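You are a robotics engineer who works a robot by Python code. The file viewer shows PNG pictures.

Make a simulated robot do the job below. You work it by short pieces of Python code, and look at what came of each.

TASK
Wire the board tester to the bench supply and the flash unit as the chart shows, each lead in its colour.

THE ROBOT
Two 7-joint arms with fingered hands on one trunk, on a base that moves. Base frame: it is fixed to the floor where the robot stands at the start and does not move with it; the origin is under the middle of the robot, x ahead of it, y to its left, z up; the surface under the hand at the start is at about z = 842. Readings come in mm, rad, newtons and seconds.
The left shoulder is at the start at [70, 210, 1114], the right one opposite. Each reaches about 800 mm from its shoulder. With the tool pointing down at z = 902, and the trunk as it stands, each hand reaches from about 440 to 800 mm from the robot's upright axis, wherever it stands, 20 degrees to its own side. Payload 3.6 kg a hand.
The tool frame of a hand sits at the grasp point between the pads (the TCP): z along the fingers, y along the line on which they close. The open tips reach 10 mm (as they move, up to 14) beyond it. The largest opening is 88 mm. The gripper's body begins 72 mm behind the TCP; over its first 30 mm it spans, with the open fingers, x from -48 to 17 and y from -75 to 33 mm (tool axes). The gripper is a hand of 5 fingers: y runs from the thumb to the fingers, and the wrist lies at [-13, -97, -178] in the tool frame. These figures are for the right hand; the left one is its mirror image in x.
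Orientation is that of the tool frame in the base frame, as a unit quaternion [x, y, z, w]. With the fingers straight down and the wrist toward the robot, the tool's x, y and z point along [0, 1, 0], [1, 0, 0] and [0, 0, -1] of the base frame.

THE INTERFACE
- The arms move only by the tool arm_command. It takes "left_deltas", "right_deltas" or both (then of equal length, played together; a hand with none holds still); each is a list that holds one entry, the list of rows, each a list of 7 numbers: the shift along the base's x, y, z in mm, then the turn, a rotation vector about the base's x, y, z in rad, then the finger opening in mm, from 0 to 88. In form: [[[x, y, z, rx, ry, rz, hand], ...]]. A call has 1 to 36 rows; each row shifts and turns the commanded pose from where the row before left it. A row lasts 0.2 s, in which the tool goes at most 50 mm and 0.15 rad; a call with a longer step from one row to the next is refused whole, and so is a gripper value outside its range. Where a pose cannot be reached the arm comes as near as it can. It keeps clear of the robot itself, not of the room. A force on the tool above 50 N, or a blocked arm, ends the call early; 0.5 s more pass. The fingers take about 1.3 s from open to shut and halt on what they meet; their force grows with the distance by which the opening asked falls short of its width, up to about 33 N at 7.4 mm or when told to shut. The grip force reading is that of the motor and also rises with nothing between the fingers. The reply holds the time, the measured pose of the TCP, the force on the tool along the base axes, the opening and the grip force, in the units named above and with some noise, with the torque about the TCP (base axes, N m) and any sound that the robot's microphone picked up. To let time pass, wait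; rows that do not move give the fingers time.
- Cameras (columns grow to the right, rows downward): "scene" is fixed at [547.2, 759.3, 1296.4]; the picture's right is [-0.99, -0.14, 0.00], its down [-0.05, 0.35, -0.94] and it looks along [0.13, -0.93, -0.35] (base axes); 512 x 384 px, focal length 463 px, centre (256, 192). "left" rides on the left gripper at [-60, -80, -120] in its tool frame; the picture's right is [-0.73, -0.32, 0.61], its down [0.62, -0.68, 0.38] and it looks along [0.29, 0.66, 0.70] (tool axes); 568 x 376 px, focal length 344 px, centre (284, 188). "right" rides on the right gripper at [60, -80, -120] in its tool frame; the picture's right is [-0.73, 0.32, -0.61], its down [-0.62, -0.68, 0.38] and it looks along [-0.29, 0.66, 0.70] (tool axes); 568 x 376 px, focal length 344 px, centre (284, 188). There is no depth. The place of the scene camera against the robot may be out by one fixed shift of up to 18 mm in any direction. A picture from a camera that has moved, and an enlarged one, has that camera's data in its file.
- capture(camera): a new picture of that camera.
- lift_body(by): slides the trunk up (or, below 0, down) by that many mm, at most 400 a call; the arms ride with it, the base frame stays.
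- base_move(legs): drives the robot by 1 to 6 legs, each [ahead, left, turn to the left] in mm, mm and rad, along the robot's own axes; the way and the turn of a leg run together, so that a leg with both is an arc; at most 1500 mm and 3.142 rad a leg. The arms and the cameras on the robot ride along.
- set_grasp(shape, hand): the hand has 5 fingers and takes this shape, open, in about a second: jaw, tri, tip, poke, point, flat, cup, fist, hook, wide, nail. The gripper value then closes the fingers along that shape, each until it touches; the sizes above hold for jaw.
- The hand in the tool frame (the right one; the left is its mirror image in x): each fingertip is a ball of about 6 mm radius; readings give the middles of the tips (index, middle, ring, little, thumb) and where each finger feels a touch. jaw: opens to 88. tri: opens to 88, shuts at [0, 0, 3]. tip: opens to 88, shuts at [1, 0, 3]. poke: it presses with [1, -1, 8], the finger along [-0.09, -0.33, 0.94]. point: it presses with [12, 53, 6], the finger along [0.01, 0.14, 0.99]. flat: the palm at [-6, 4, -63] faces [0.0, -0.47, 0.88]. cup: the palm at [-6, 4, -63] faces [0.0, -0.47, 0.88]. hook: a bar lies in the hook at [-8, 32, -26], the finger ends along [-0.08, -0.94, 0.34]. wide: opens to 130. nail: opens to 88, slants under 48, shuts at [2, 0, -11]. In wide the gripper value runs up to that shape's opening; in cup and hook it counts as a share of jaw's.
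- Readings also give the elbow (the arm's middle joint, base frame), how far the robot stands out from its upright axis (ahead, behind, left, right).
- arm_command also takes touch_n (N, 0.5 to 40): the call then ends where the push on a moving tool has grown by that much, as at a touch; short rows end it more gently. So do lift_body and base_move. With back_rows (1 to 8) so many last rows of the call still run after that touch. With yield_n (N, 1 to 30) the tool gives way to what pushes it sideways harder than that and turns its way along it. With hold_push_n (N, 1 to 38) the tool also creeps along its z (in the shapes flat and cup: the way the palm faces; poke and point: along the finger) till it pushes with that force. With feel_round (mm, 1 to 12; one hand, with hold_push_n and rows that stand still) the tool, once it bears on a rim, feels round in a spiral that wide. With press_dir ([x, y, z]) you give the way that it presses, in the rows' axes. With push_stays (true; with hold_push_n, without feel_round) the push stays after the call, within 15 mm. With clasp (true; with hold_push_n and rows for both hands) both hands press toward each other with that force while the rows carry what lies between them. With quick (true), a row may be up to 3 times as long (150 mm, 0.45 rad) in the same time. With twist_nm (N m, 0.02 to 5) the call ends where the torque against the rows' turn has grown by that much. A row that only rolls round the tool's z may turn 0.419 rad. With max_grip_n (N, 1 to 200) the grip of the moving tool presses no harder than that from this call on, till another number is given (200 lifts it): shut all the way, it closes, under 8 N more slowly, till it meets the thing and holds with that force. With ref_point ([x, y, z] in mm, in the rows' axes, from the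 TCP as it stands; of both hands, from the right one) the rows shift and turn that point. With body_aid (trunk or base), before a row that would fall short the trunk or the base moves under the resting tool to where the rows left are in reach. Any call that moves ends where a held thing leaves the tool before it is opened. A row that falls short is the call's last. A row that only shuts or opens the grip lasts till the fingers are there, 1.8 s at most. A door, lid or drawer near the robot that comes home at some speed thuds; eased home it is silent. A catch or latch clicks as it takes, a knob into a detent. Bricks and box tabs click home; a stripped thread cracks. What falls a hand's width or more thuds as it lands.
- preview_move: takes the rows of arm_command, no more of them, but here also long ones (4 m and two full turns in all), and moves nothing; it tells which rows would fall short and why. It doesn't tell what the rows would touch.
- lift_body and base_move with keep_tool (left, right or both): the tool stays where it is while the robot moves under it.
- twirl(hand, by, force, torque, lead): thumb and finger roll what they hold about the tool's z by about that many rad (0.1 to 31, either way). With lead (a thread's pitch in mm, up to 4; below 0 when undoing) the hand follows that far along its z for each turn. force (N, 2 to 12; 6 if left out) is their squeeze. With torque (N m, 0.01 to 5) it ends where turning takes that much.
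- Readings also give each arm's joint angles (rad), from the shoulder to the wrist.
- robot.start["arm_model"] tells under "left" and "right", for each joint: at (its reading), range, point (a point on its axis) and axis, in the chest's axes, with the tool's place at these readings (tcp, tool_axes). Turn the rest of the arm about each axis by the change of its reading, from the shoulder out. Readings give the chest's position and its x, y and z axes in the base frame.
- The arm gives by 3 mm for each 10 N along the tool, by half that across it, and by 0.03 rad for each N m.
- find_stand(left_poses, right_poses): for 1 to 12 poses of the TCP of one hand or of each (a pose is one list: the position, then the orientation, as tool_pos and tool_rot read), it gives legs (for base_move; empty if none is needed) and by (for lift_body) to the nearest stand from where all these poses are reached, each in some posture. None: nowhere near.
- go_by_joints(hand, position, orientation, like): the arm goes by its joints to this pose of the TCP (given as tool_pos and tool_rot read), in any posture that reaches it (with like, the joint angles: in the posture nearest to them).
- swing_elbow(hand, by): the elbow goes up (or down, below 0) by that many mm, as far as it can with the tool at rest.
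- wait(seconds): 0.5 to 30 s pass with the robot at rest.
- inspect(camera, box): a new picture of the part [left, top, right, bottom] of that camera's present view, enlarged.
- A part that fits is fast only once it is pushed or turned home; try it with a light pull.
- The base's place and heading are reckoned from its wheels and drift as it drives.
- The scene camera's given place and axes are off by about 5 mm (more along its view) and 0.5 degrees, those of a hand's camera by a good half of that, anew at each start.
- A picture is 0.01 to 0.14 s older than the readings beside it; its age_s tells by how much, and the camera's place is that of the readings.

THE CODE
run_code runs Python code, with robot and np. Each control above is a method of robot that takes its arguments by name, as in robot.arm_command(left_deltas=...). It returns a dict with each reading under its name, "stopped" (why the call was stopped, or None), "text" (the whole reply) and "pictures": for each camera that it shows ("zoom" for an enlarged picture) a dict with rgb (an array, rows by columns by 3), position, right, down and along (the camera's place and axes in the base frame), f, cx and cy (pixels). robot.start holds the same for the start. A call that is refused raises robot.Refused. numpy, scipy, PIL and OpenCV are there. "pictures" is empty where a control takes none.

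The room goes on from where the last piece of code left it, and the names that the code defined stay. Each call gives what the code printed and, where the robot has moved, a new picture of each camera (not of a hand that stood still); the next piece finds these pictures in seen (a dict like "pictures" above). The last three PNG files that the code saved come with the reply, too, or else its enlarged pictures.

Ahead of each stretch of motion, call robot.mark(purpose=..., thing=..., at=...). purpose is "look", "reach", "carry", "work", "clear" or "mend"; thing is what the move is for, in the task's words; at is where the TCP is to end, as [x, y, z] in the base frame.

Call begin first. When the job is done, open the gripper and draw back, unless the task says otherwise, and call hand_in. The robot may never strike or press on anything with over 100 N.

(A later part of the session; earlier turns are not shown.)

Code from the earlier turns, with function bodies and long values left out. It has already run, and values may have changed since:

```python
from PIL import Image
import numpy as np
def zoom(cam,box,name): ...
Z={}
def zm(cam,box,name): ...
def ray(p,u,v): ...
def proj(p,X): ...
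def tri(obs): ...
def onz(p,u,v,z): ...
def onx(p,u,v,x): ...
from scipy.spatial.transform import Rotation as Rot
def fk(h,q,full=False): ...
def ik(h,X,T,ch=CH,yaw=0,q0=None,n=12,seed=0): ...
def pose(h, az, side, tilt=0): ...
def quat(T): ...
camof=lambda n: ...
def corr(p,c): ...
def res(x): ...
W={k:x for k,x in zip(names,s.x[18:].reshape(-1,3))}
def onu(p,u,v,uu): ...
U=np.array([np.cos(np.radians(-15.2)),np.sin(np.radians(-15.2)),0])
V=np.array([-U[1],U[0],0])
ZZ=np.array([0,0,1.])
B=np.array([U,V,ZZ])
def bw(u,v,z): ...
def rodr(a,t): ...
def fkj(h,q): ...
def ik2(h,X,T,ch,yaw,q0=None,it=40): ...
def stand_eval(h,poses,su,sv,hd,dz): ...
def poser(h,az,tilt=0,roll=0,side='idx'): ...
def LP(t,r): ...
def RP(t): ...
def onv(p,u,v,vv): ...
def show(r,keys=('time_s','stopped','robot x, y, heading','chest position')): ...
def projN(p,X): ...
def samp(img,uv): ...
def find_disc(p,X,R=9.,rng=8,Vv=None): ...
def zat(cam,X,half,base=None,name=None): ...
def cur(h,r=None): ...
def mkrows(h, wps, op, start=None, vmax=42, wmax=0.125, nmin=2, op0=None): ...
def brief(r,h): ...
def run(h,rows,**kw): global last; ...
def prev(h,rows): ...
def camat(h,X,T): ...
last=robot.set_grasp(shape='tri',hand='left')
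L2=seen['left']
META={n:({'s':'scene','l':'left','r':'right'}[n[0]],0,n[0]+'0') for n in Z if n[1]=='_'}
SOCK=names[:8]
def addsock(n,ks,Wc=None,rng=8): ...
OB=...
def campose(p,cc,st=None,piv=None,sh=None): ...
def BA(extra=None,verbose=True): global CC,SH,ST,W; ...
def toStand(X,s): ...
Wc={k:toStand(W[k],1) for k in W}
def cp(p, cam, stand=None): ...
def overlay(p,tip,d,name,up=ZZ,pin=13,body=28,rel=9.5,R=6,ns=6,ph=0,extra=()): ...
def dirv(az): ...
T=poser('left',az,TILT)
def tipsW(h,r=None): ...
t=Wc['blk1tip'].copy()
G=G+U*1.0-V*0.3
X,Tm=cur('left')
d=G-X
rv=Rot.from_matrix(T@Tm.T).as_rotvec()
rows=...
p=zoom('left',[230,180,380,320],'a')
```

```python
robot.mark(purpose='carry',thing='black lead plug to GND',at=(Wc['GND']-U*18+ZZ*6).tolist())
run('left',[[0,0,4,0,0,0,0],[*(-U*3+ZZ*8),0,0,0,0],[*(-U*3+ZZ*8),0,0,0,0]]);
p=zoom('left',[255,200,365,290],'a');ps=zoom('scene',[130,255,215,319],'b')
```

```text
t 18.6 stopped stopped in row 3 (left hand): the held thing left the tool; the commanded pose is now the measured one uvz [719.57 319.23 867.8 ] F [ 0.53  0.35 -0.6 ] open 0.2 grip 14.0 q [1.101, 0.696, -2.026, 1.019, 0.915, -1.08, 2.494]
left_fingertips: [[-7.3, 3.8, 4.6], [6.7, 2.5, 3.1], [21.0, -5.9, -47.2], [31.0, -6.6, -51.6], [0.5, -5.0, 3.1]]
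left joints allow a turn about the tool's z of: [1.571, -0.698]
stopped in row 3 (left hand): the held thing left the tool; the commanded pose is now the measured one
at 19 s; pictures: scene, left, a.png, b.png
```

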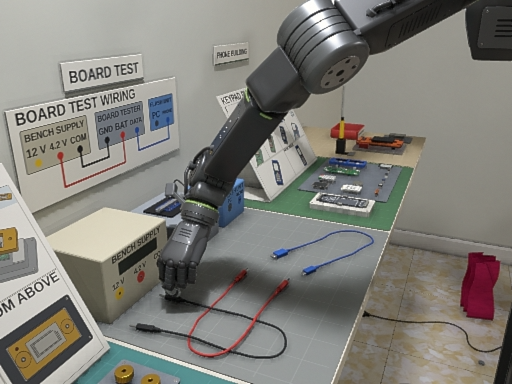

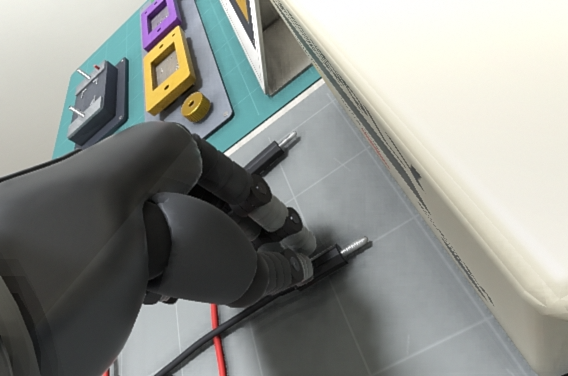

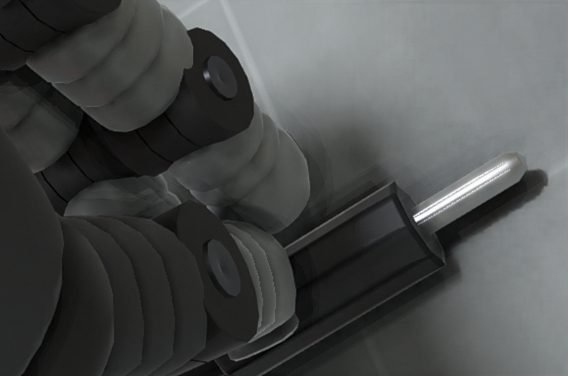

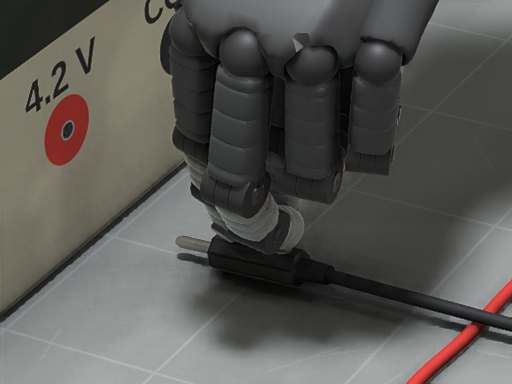

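```python
pc=cp(p,'left');sc_=cp(ps,'scene',1)
X,e=tri([(pc,525,162),(sc_,175,241)]);print(B@X,e)
tip=onz(pc,525,162,847.3);a=onz(pc,445,268,847.3)-onz(pc,255,376,847.3);b=onz(pc,393,182,847.3)-onz(pc,285,245,847.3)
azs=[np.degrees(np.arctan2(x[1],x[0])) for x in(a,b)];print(B@tip,azs)
overlay(pc,tip,dirv(np.mean(azs)),'a',R=5.4,ns=8,ph=np.pi/8,pin=13.5)
overlay(sc_,tip,dirv(np.mean(azs)),'b',R=5.4,ns=8,ph=np.pi/8,pin=13.5)
Xc=last and seen['left']['position'];q=zat('scene',Xc,42,name='c');print(proj(cp(q,'scene',1),Xc),q['f'],np.linalg.norm(Xc-q['position']))
```

```text
[752.19 318.8  846.75] [0.5, 0.5]
[751.89 318.23 847.3 ] [np.float64(-16.314717938436235), np.float64(-16.751767213315716)]
[264.36 182.32] 2821.3 830.0404207025101
at 19 s; pictures: a.png, b.png, c.png
```

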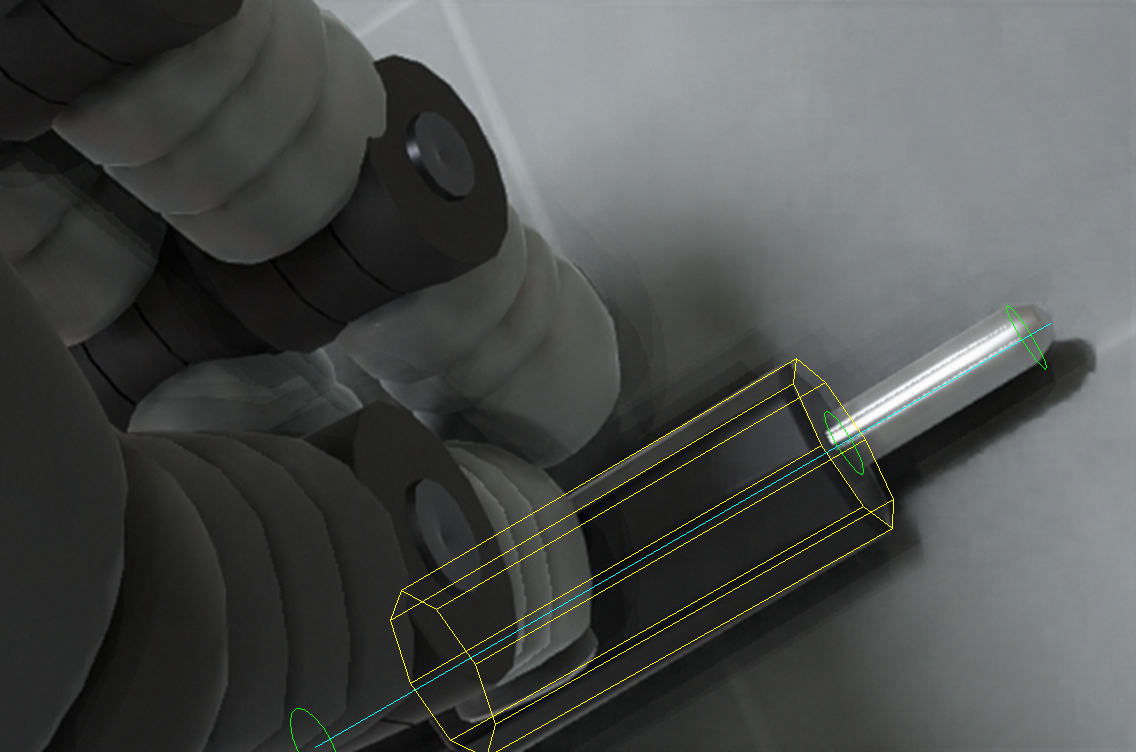

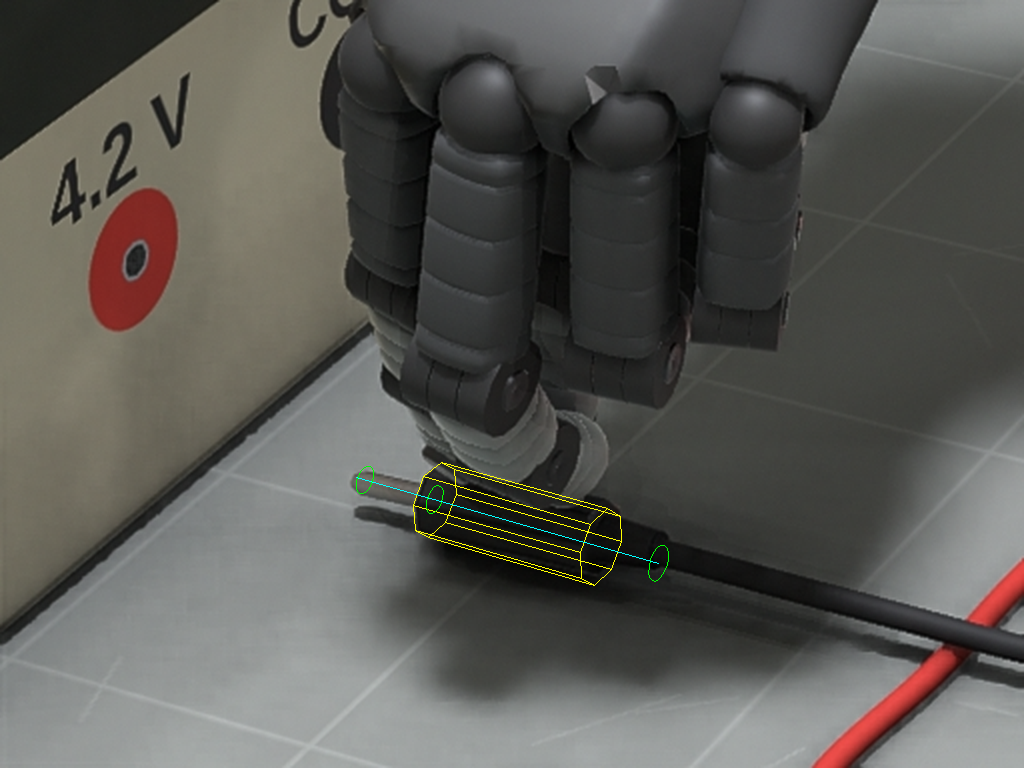

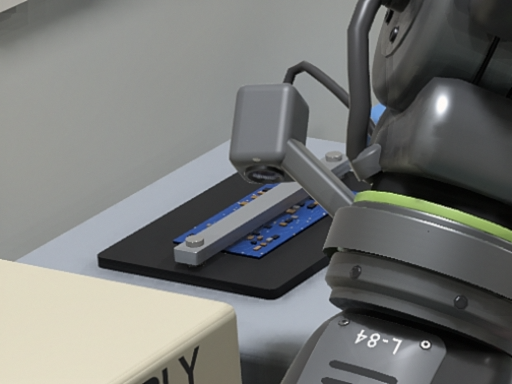

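```python
az=-15.0;TILT=1;T=poser('left',az,TILT);G=bw(752.1,318.4,852)-dirv(az)*31
robot.mark(purpose='mend',thing='black lead, inner plug',at=G.tolist())
X,Tm=cur('left');rv=Rot.from_matrix(T@Tm.T).as_rotvec();d=G-X
rows=[[d[0]/3,d[1]/3,0,*(rv/3),24],[d[0]/3,d[1]/3,-1,*(rv/3),24],[d[0]/3,d[1]/3,-3,*(rv/3),24],[0,0,-5,0,0,0,24],[0,0,-3,0,0,0,24]]
run('left',rows);X,Tm=cur('left');print('err',B@(X-G),np.degrees(B@Rot.from_matrix(Tm@T.T).as_rotvec()))
d=G-X
run('left',[[d[0],d[1],0,0,0,0,24]]+[[0,0,0,0,0,0,24]]*4,hold_push_n=4);print('err',B@(cur('left')[0]-G));print((B@tipsW('left').T).T)
```

```text
t 20.1 stopped None uvz [720.62 319.21 854.7 ] F [0.11 0.34 0.  ] open 25.5 grip 0.0 q [1.063, 0.627, -2.007, 0.874, 0.993, -1.066, 2.323]
left_fingertips: [[-8.3, 17.6, 2.4], [7.0, 18.3, 2.8], [21.0, -5.9, -47.2], [31.0, -6.6, -51.6], [0.6, -18.8, 2.4]]
left joints allow a turn about the tool's z of: [2.269, -0.349]
err [-0.48  0.91  2.7 ] [-0.11  0.06 -0.18]
t 21.8 stopped None uvz [721.65 316.17 851.9 ] F [0.06 0.53 6.8 ] open 24.5 grip 0.1 q [1.052, 0.613, -2.0, 0.846, 0.995, -1.056, 2.314]
left_mean force: [0.52, -0.32, 2.75]
left_fingertips: [[-7.2, 17.4, 3.3], [7.6, 16.7, 2.6], [21.0, -5.9, -47.2], [31.0, -6.6, -51.6], [-0.2, -17.4, 1.5]]
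left_touch: [-, [11.5, 16.0, 10.4], -, -, [-3.3, -20.8, 10.2]]
left joints allow a turn about the tool's z of: [2.269, -0.349]
err [ 0.55 -2.12 -0.1 ]
[[728.91 333.56 848.69]
 [714.1  332.86 849.09]
 [699.68 310.41 898.68]
 [689.59 309.72 902.87]
 [721.89 298.76 850.46]]
at 22 s; pictures: scene, left
```

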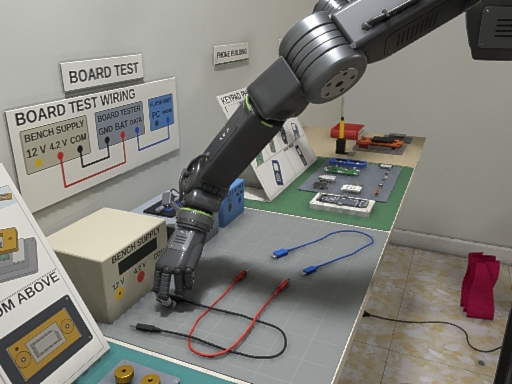

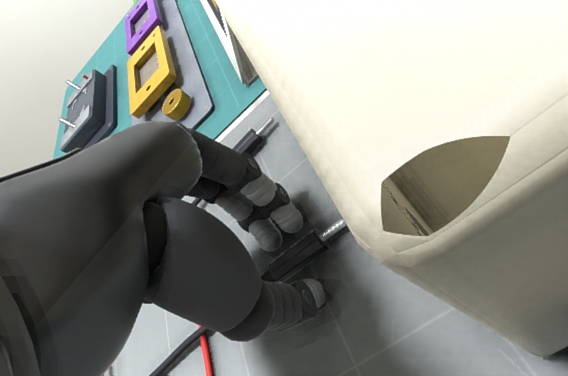

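```python
run('left',[[0,0,0,0,0,0,0]],max_grip_n=14,hold_push_n=4);print((B@tipsW('left').T).T)
p=zoom('left',[230,180,380,320],'a')
```

```text
t 22.7 stopped None uvz [722.51 314.54 853.5 ] F [ 0.34 -2.39  5.8 ] open 7.1 grip 0.0 q [1.054, 0.613, -1.998, 0.848, 0.997, -1.056, 2.313]
left_fingertips: [[-8.4, 10.3, 3.2], [8.5, 7.0, 3.7], [21.0, -5.9, -47.2], [31.0, -6.6, -51.6], [0.1, -14.8, 2.6]]
left_touch: [-, [8.6, 1.2, 3.8], -, -, [-2.0, -17.3, 10.3]]
left joints allow a turn about the tool's z of: [2.269, -0.349]
[[730.98 324.81 850.4 ]
 [714.09 321.53 849.6 ]
 [700.61 308.93 900.33]
 [690.53 308.27 904.54]
 [722.43 299.72 850.98]]
at 23 s; pictures: scene, left, a.png
```

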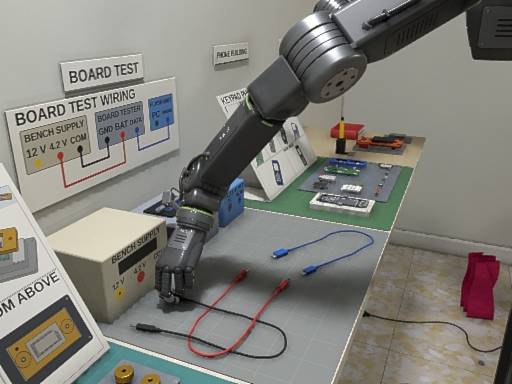

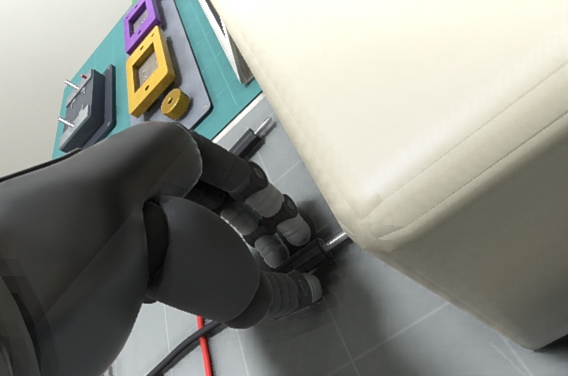

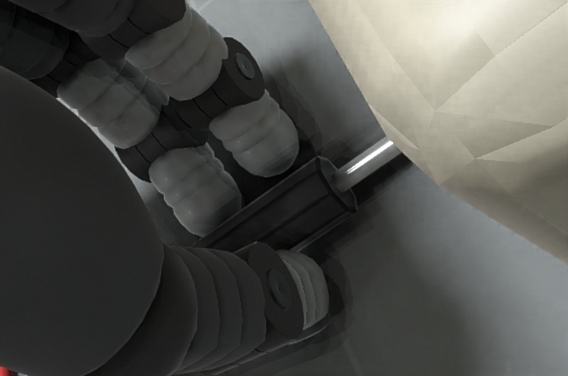

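```python
run('left',[[0,0,0,0,0,0,0]]*4,max_grip_n=14);print((B@tipsW('left').T).T)
p=zoom('left',[230,180,380,320],'a')
```

```text
t 24.0 stopped None uvz [721.15 315.72 851.1 ] F [-0.06 -1.68  4.8 ] open 1.3 grip 14.5 q [1.054, 0.614, -2.0, 0.853, 0.993, -1.059, 2.318]
left_mean force: [-0.49, -1.46, 6.07]
left_fingertips: [[-9.3, 5.4, 2.3], [4.8, 5.0, 2.9], [21.7, -5.8, -52.8], [30.4, -6.3, -56.7], [-1.1, -11.7, 3.4]]
left_touch: [[-8.8, 2.1, 4.1], [4.1, 2.5, 4.5], -, -, [-0.9, -9.0, 4.2]]
left joints allow a turn about the tool's z of: [2.269, -0.349]
[[730.48 321.12 848.93]
 [716.4  320.71 848.1 ]
 [698.58 310.11 903.55]
 [689.81 309.63 907.31]
 [722.31 304.01 847.76]]
at 24 s; pictures: scene, left, a.png
```

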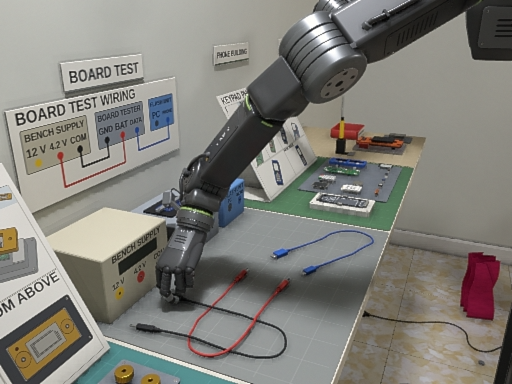

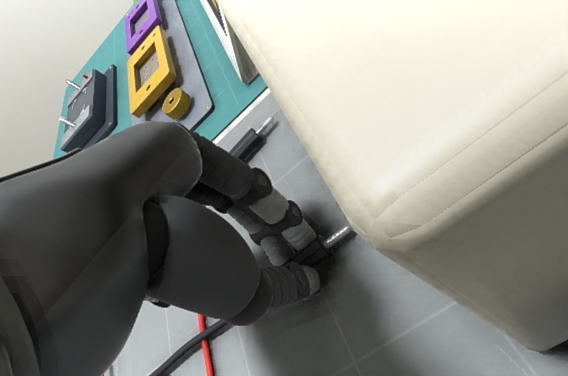

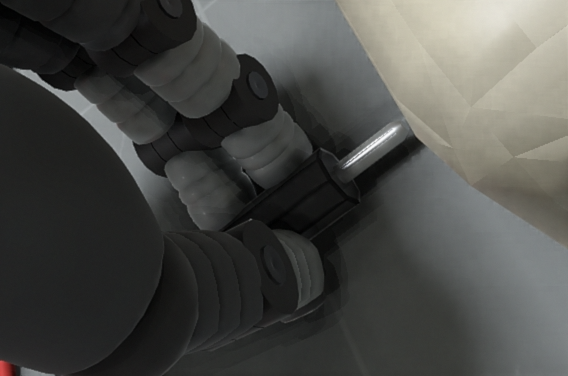

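```python
robot.mark(purpose='carry',thing='black lead plug to GND',at=(Wc['GND']-U*18+ZZ*4).tolist())
run('left',[[0,0,4,0,0,0,0],[*(-U*2+ZZ*8),0,0,0,0],[*(-U*3+ZZ*8),0,0,0,0]]);
p=zoom('left',[265,195,375,285],'a');ps=zoom('scene',[130,255,215,319],'b')
```

```text
t 25.3 stopped None uvz [717.83 315.75 869.8 ] F [-0.59  0.25  1.  ] open 0.1 grip 13.6 q [1.103, 0.686, -2.004, 0.997, 0.962, -1.115, 2.36]
left_fingertips: [[-7.9, 4.3, 3.0], [9.1, -2.2, -0.4], [21.2, -2.7, -54.6], [31.4, -3.5, -59.2], [-0.6, 0.9, -1.1]]
left joints allow a turn about the tool's z of: [2.443, -0.524]
at 25 s; pictures: scene, left, a.png, b.png
```

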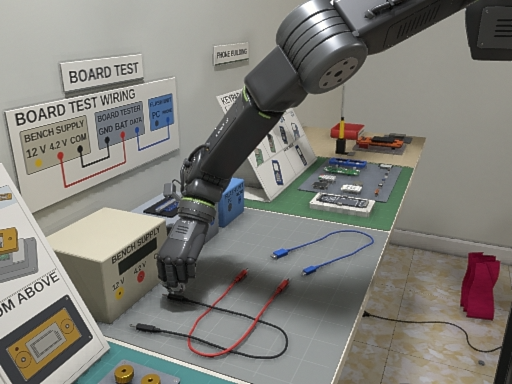

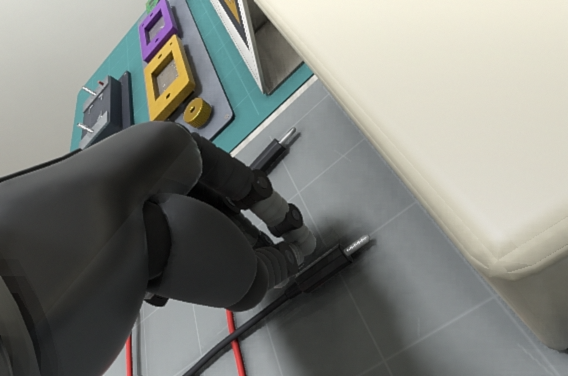

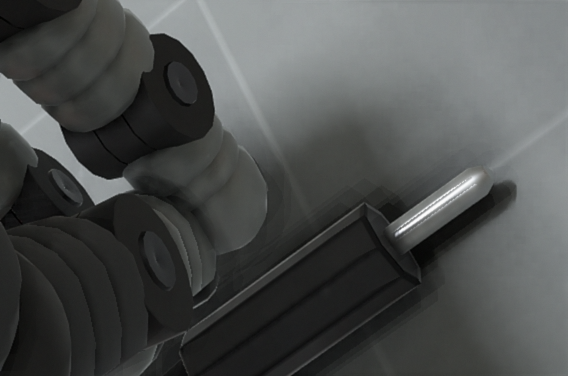

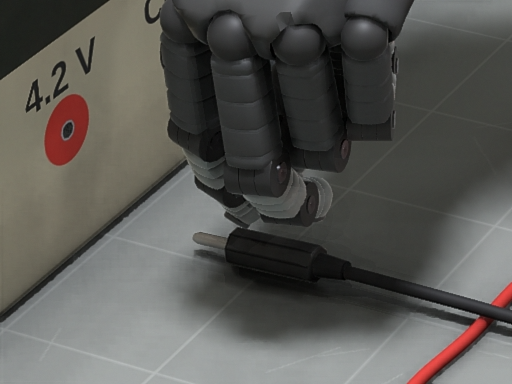

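```python
pc=cp(p,'left');sc_=cp(ps,'scene',1)
X,e=tri([(pc,489,177),(sc_,193,236)]);print('tip',B@X,e)
tip=onz(pc,489,177,846.8);a=onz(pc,422,284,846.8)-onz(pc,270,376,846.8);b=onz(pc,366,203,846.8)-onz(pc,185,335,846.8)
azs=[np.degrees(np.arctan2(x[1],x[0])) for x in(a,b)];print(B@tip,azs)
overlay(pc,tip,dirv(np.mean(azs)),'a',R=5.4,ns=8,ph=np.pi/8,pin=13.5)
X,e=tri([(cp(seen['left'],'left'),500,270),(cp(Z['s_boxes'],'scene',1),244,137)]);print('supply corner',B@X,e)
c2=cp(L2,'left');print('top front edge',[B@onu(c2,*uv,777.6+1) for uv in((312,22),(440,52),(565,85))])
robot.mark(purpose='mend',thing='black lead, inner plug',at=(tip-dirv(-15)*30).tolist())
last=robot.set_grasp(shape='nail',hand='left');brief(last,'left')
```

```text
tip [749.52 314.83 846.77] [0.1, 0.1]
[749.64 314.89 846.8 ] [np.float64(-19.35856011359259), np.float64(-15.475837582329373)]
supply corner [780.02 247.42 952.82] [0.3, 0.3]
top front edge [array([778.6 , 407.53, 957.53]), array([778.6 , 309.68, 957.72]), array([778.6 , 257.27, 955.9 ])]
t 26.2 stopped None uvz [717.88 315.56 870.1 ] F [-0.48 -0.13  0.2 ] open 80.0 grip 0.0 q [1.103, 0.686, -2.002, 0.995, 0.962, -1.115, 2.358]
left_fingertips: [[-2.0, 46.2, 3.6], [8.1, -5.6, -36.8], [20.7, -5.1, -47.3], [29.9, -6.9, -53.3], [0.2, -45.8, 2.5]]
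at 26 s; pictures: scene, left, a.png
```

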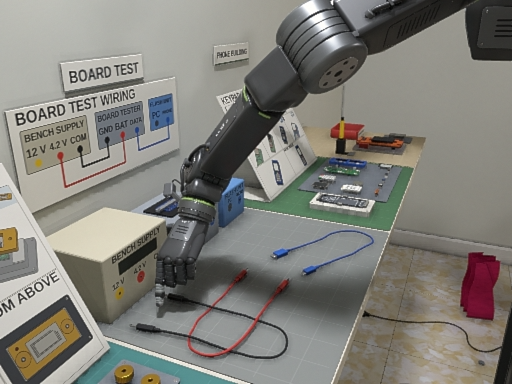

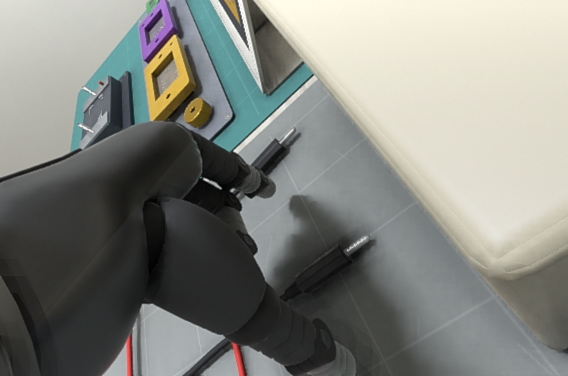

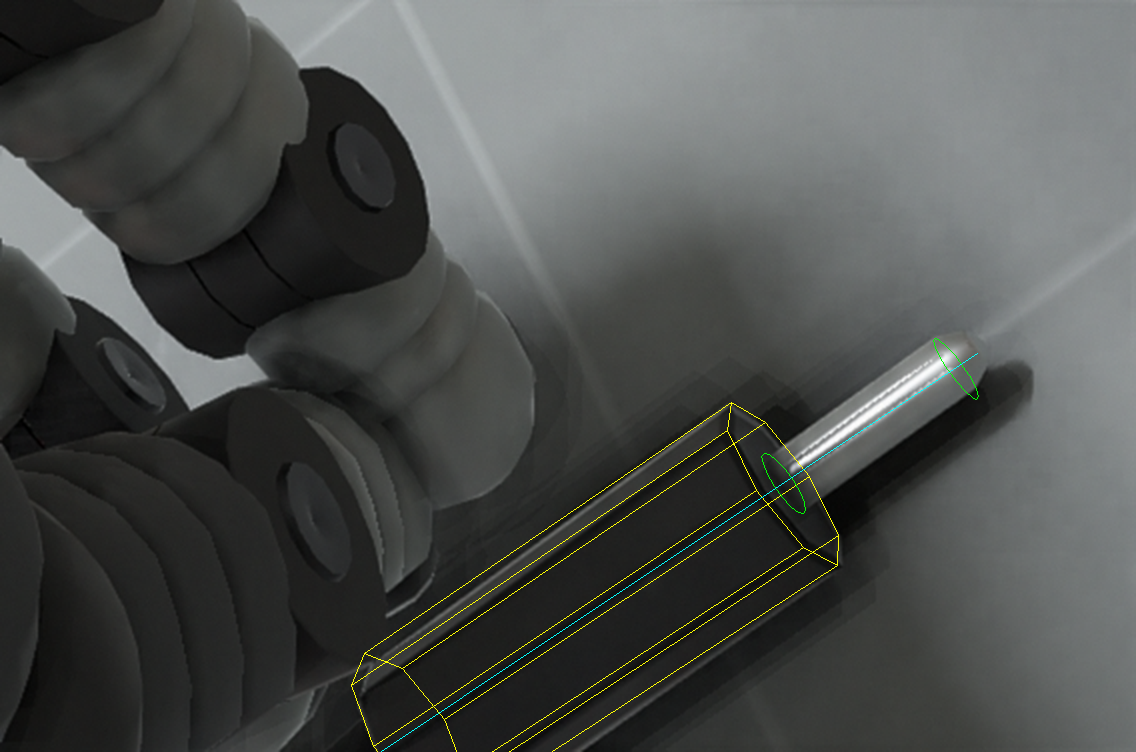

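```python
az=-17.5;TILT=7;T=poser('left',az,TILT);G=tip-dirv(az)*32;G[2]=858
run('left',mkrows('left',[(G,T)],21,nmin=5,op0=50)+[[0,0,0,0,0,0,21]]);X,Tm=cur('left');print('err',B@(X-G),np.degrees(B@Rot.from_matrix(Tm@T.T).as_rotvec()));print((B@tipsW('left').T).T,B@G)
p=zoom('left',[215,165,375,305],'a');ps=zoom('scene',[130,255,215,319],'b')
```

```text
t 28.2 stopped None uvz [715.65 317.65 858.2 ] F [ 0.25  0.59 -0.7 ] open 21.9 grip 0.0 q [1.073, 0.717, -2.018, 1.054, 0.822, -1.037, 2.505]
left_fingertips: [[-1.8, 15.0, -11.1], [8.7, -3.1, -39.7], [21.3, -6.3, -46.6], [31.5, -7.2, -52.5], [-1.6, -16.8, -11.9]]
left joints allow a turn about the tool's z of: [1.396, -0.698]
err [-2.01  1.47  0.2 ] [ 0.27 -0.05 -0.01]
[[716.68 332.57 869.51]
 [702.03 314.91 896.52]
 [688.56 312.23 901.81]
 [677.69 311.75 906.41]
 [715.1  300.8  870.13]] [717.66 316.18 858.  ]
at 28 s; pictures: scene, left, a.png, b.png
```

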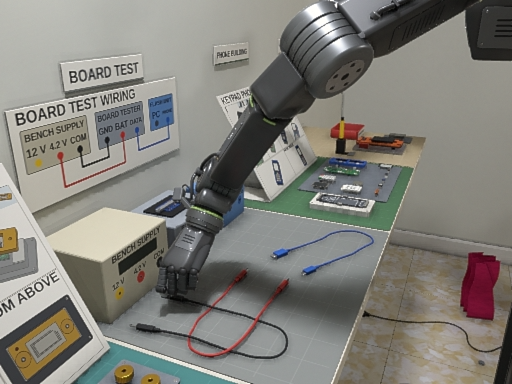

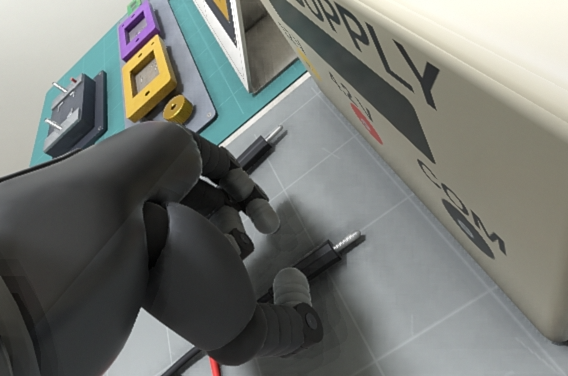

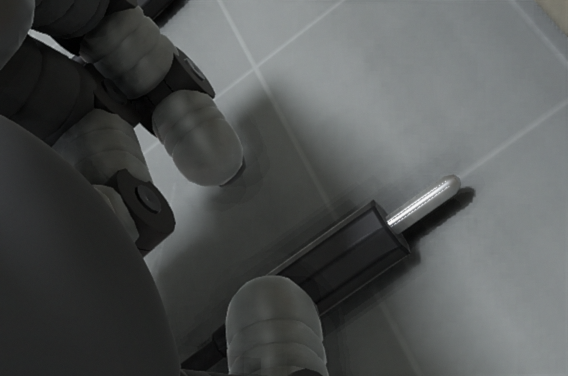

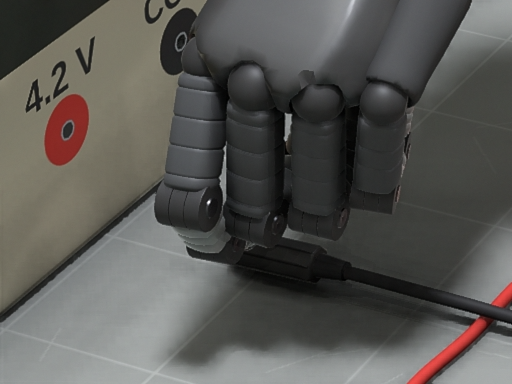

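```python
def pinch_mid(h):
    t=tipsW(h);return (t[0]+t[4])/2
d=G-pinch_mid('left')
run('left',[[d[0]*.5,d[1]*.5,-6,0,0,0,21],[d[0]*.5,d[1]*.5,-7,0,0,0,21],[0,0,-4,0,0,0,21]]);print(B@(pinch_mid('left')-G),B@pinch_mid('left'))
d=G-pinch_mid('left')
if np.linalg.norm(d[:2])<1.2:d*=0
run('left',[[d[0]*.6,d[1]*.6,0,0,0,0,21]]+[[0,0,0,0,0,0,21]]*3,hold_push_n=3);print(B@(pinch_mid('left')-G),B@pinch_mid('left'))
p=zoom('left',[215,165,375,305],'a')
```

```text
t 29.3 stopped None uvz [718.46 318.   841.6 ] F [0.24 0.27 0.1 ] open 21.0 grip 0.0 q [1.026, 0.667, -2.004, 0.951, 0.834, -0.995, 2.484]
left_fingertips: [[-2.1, 17.1, -9.7], [6.6, -3.3, -39.5], [20.5, -5.7, -45.6], [31.5, -7.2, -52.5], [-1.6, -16.8, -11.9]]
left joints allow a turn about the tool's z of: [1.396, -0.524]
[ 1.33  1.92 -5.46] [719.   318.1  852.54]
t 30.5 stopped None uvz [719.1  316.41 837.  ] F [ 0.15 -0.17  0.5 ] open 21.0 grip 0.0 q [1.014, 0.654, -2.002, 0.93, 0.834, -0.986, 2.482]
left_mean force: [0.24, 0.15, -0.27]
left_fingertips: [[-2.1, 17.1, -9.7], [6.6, -3.3, -39.5], [20.5, -5.7, -45.6], [31.5, -7.2, -52.5], [-1.6, -16.8, -11.9]]
left joints allow a turn about the tool's z of: [1.396, -0.524]
[  1.97   0.33 -10.06] [719.63 316.51 847.94]
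at 31 s; pictures: scene, left, a.png
```

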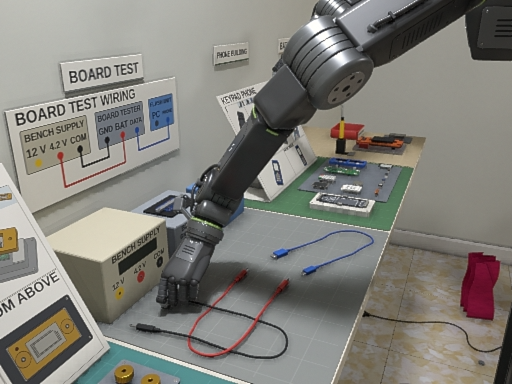

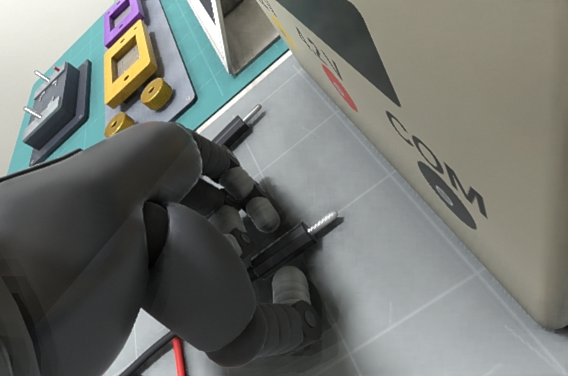

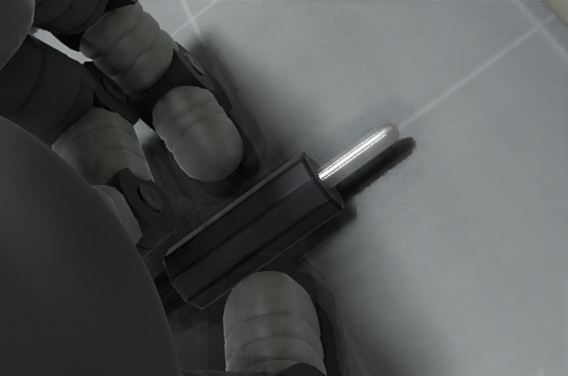

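```python
run('left',[[0,0,0,0,0,0,21]]*3,hold_push_n=3);print(B@pinch_mid('left'))
if last['left_ft_force'][2]>1.5:
    run('left',[[0,0,0,0,0,0,0]]*3,hold_push_n=3,max_grip_n=5);print((B@tipsW('left').T).T)
p=zoom('left',[215,165,375,305],'a')
```

```text
t 31.4 stopped None uvz [719.24 316.65 836.5 ] F [-0.61  0.35  3.6 ] open 21.4 grip 0.1 q [1.011, 0.648, -2.0, 0.918, 0.834, -0.983, 2.478]
left_mean force: [0.02, 0.21, 1.26]
left_fingertips: [[-2.3, 17.0, -11.5], [6.6, -3.3, -39.5], [20.5, -5.7, -45.6], [31.5, -7.2, -52.5], [-1.6, -16.8, -11.9]]
left_touch: [[-3.6, 13.2, -4.8], -, -, -, [1.8, -12.1, -5.3]]
left joints allow a turn about the tool's z of: [1.396, -0.524]
[719.74 316.68 848.35]
t 32.7 stopped None uvz [717.86 316.38 835.6 ] F [ 0.52 -0.38  0.7 ] open 9.1 grip 5.4 q [1.011, 0.649, -2.0, 0.923, 0.833, -0.984, 2.482]
left_mean force: [0.32, 0.45, 3.32]
left_fingertips: [[-3.3, 7.5, -11.0], [7.0, -2.9, -41.9], [22.0, -5.3, -49.3], [29.4, -6.7, -54.0], [-2.1, -11.8, -12.5]]
left_touch: [[-3.5, 5.3, -10.1], -, -, -, [-1.5, -6.6, -13.2]]
left joints allow a turn about the tool's z of: [1.396, -0.524]
[[720.09 323.75 846.96]
 [705.66 313.78 876.31]
 [689.79 311.99 881.81]
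 [681.82 310.9  885.56]
 [717.93 304.51 848.21]]
at 33 s; pictures: scene, left, a.png
```

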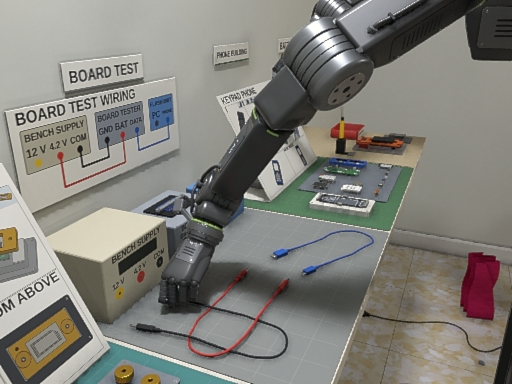

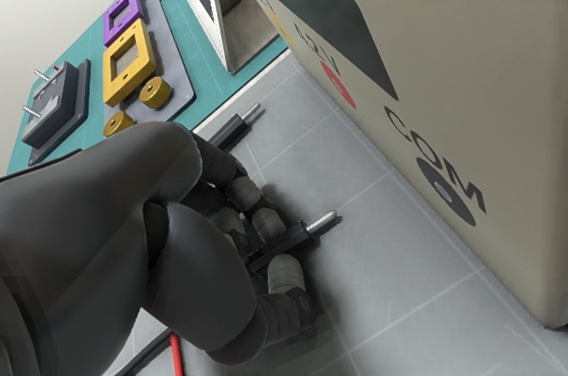

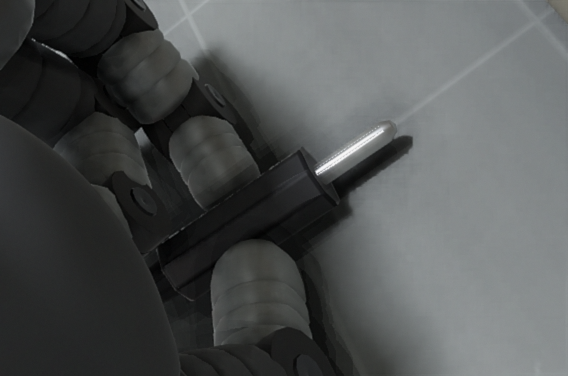

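```python
robot.mark(purpose='carry',thing='black lead plug to GND',at=(Wc['GND']-U*17-ZZ*11).tolist())
run('left',[[0,0,5,0,0,0,0],[0,0,8,0,0,0,0],[0,0,8,0,0,0,0]]);
p=zoom('left',[240,185,360,290],'a');ps=zoom('scene',[130,255,215,319],'b')
```

```text
t 34.0 stopped None uvz [717.3  317.68 858.5 ] F [-0.68 -0.18 -0.6 ] open 6.1 grip 3.1 q [1.059, 0.716, -1.993, 1.047, 0.812, -1.042, 2.496]
left_fingertips: [[-2.5, 7.7, -10.4], [7.1, -2.9, -46.7], [20.9, -4.5, -52.0], [30.4, -5.8, -55.8], [-1.9, -12.5, -11.0]]
left_touch: [[-3.2, 3.8, -10.2], -, -, -, [-2.2, -7.1, -11.3]]
left joints allow a turn about the tool's z of: [1.396, -0.698]
at 34 s; pictures: scene, left, a.png, b.png
```

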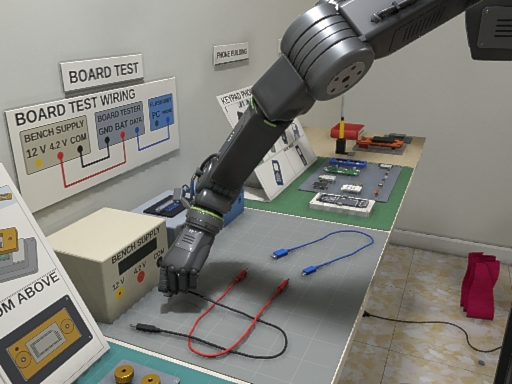

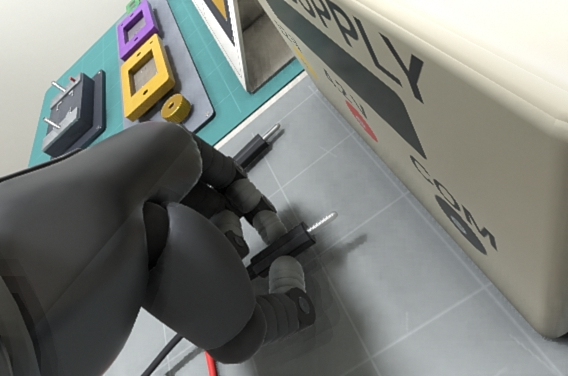

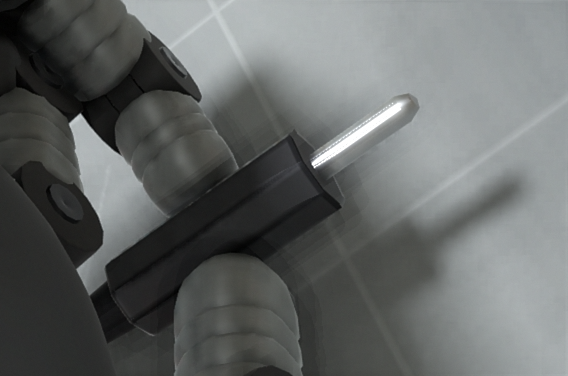

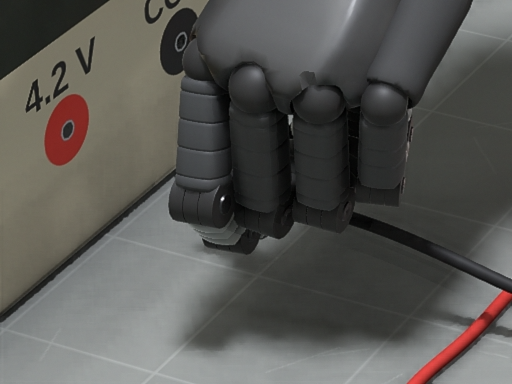

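```python
p_before=p;r_before=last
run('left',[[0,0,0,0,0,0,0]]*2,max_grip_n=15)
p=zoom('left',[240,185,360,290],'a')
```

```text
t 34.7 stopped None uvz [717.52 317.64 858.4 ] F [0.68 0.18 0.3 ] open 6.0 grip 7.1 q [1.059, 0.714, -1.993, 1.045, 0.813, -1.042, 2.494]
left_mean force: [-0.07, -0.27, -0.2]
left_fingertips: [[-2.5, 7.7, -10.4], [6.9, -3.0, -48.3], [21.0, -3.2, -54.3], [31.6, -4.6, -57.8], [-2.3, -11.5, -12.3]]
left_touch: [[-3.2, 3.8, -11.5], -, -, -, [-2.2, -6.5, -11.7]]
left joints allow a turn about the tool's z of: [1.396, -0.698]
at 35 s; pictures: scene, a.png
```

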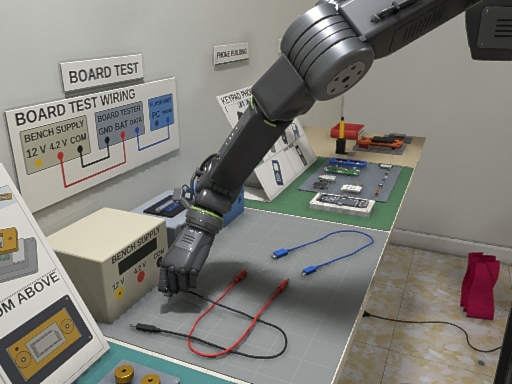

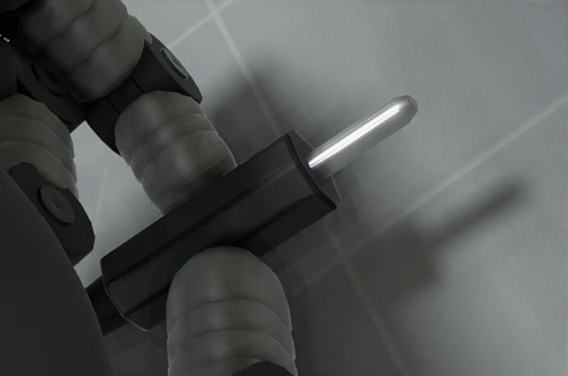

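```python
Z['l4']=zoom('left',[335,90,525,265],'b');META['l4']=('left',1,'l4');addsock('l4',('4.2','COM'),Wc,4)
BA(verbose=True);Wc={k:toStand(W[k],1) for k in W}
for k in SOCK:print(k,B@Wc[k])
robot.mark(purpose='carry',thing='black lead plug to COM',at=(Wc['COM']-U*17-ZZ*11.5).tolist())
T=poser('left',-15.2,7);Pt=np.array([-2.7,-1.5,-11.5]);Xp=Wc['COM']-U*(30+22)-T@Pt
run('left',mkrows('left',[(Xp,T)],0,vmax=15));X,Tm=cur('left');print('err',B@(X-Xp),np.degrees(B@Rot.from_matrix(Tm@T.T).as_rotvec()))
p=zoom('left',[240,185,360,290],'a');ps=zoom('scene',[135,235,220,299],'c')
```

```text
l4 4.2 [-3.42  4.22  9.93] 1.6
l4 COM [ 1.85 -1.23 10.09] 2.7
cost 47.0 n 84
scene [ 2.39  5.38 -4.35] [ 0.16 -0.45 -0.07]
left [ 0.83 -2.41 -0.15] [ 0.09 -0.07 -0.11]
right [ 1.55 -2.59  0.89] [0.1  0.08 0.14]
stand 0 [0. 0.] 0.0
stand 1 [ 1.12 -1.51] 0.0326628882343842
l0 [-0.06 -0.01  0.05] [ 0.05 -0.01 -0.02]
l1 [-0.17  0.   -0.07] [ 0.03  0.04 -0.04]
l2 [0.99 0.22 0.23] [-0.   -0.14 -0.02]
l4 [-0.81 -0.23 -0.2 ] [-0.02  0.06  0.09]
r0 [0.06 0.01 0.03] [ 0.   -0.01 -0.  ]
12V [779.09 388.97 882.61]
4.2 [779.41 333.62 882.56]
COM [779.13 278.34 882.67]
GND [779.49 192.87 882.68]
BAT [779.59 137.59 882.66]
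DATA [779.68  82.36 882.67]
PC [779.85  -2.25 882.6 ]
PHONE [779.96 -54.67 882.63]
t 36.2 stopped None uvz [726.23 279.49 869.3 ] F [-0.1  -0.03 -0.1 ] open 5.7 grip 6.9 q [1.082, 0.672, -1.958, 1.094, 0.829, -1.161, 2.541]
left_fingertips: [[-2.5, 7.7, -10.4], [6.8, -2.6, -48.7], [21.0, -3.2, -54.3], [31.0, -5.3, -59.5], [-2.3, -11.5, -12.3]]
left_touch: [[-2.8, 3.8, -9.6], -, -, -, [-1.6, -6.8, -12.0]]
left joints allow a turn about the tool's z of: [1.745, -0.698]
err [ 0.38 -0.35 -1.63] [0.21 0.09 0.25]
at 36 s; pictures: scene, left, b.png, a.png, c.png
```

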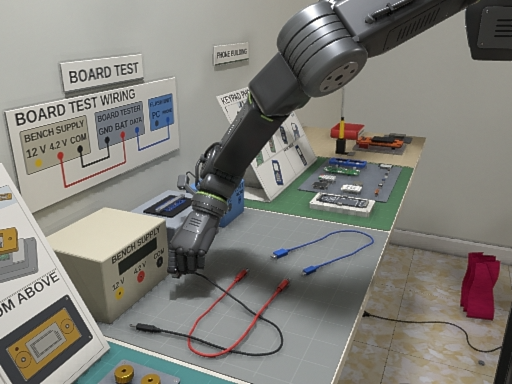

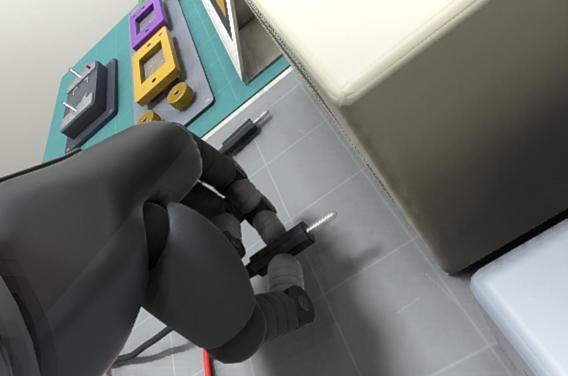

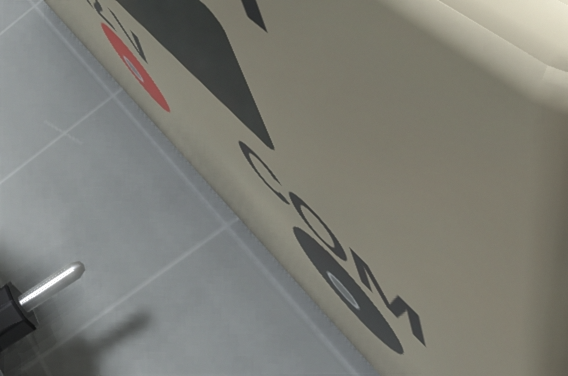

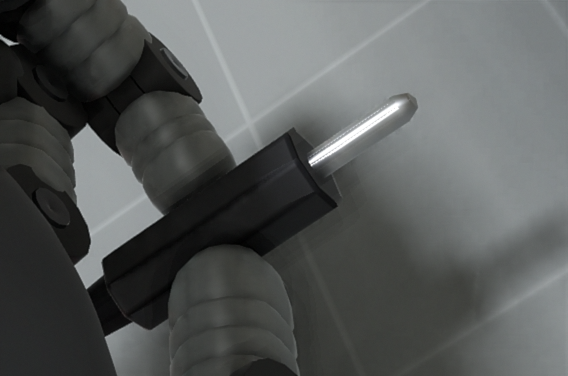

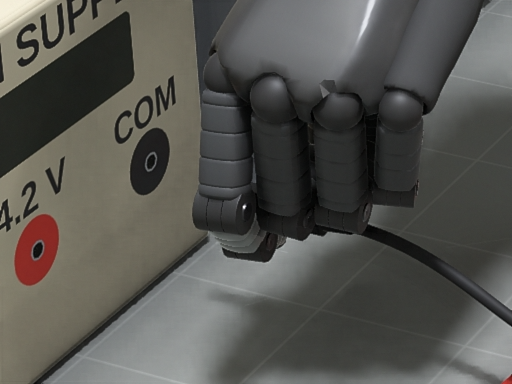

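```python
OB[:]=[o for o in OB if o[1]!='l4']
OB+=[('4.2','l4',134,68,.2),('COM','l4',343.5,290,.2)]
META['l3']=('left',1,'l3');OB+=[('blk2tip','l3',222,3,.5)]
Z['l5']=zoom('left',[200,95,295,158],'b');META['l5']=('left',1,'l5')
BA();Wc={k:toStand(W[k],1) for k in W}
for k in SOCK+['blk2tip']:print(k,B@Wc[k])
print(proj(cp(Z['l5'],'left'),Wc['blk2tip']))
def enh(p,g=.55):
    q=dict(p);q['rgb']=(255*(p['rgb']/255.)**g).astype(np.uint8);return q
Image.fromarray(enh(p)['rgb']).resize((1136,752),Image.LANCZOS).save('a.png')
```

```text
cost 17.1 n 86
scene [3.71 6.03 1.56] [ 0.2  -0.32 -0.02]
left [ 2.4  -2.74 -0.48] [0.06 0.   0.08]
right [ 0.81 -1.32  0.1 ] [-0.06  0.04  0.2 ]
stand 0 [0. 0.] 0.0
stand 1 [-0.8  -1.32] 0.0816230683705649
l0 [-0.02 -0.    0.06] [ 0.02 -0.02 -0.  ]
l1 [-0.04 -0.04 -0.15] [ 0.    0.03 -0.03]
l2 [ 0.03 -0.    0.02] [-0.02 -0.01  0.02]
l3 [-0.08  0.1   0.1 ] [0.02 0.01 0.01]
l4 [ 0.08 -0.06 -0.04] [-0.01 -0.    0.  ]
r0 [0.03 0.   0.02] [ 0.01 -0.   -0.01]
12V [778.15 385.38 883.2 ]
4.2 [778.09 330.44 883.24]
COM [778.01 275.54 883.27]
GND [778.02 190.52 883.3 ]
BAT [778.   135.49 883.29]
DATA [777.95  80.53 883.28]
PC [777.88  -3.69 883.21]
PHONE [777.82 -55.86 883.25]
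blk2tip [746.5  407.58 846.34]
[420.11  88.44]
at 36 s; pictures: b.png, a.png
```

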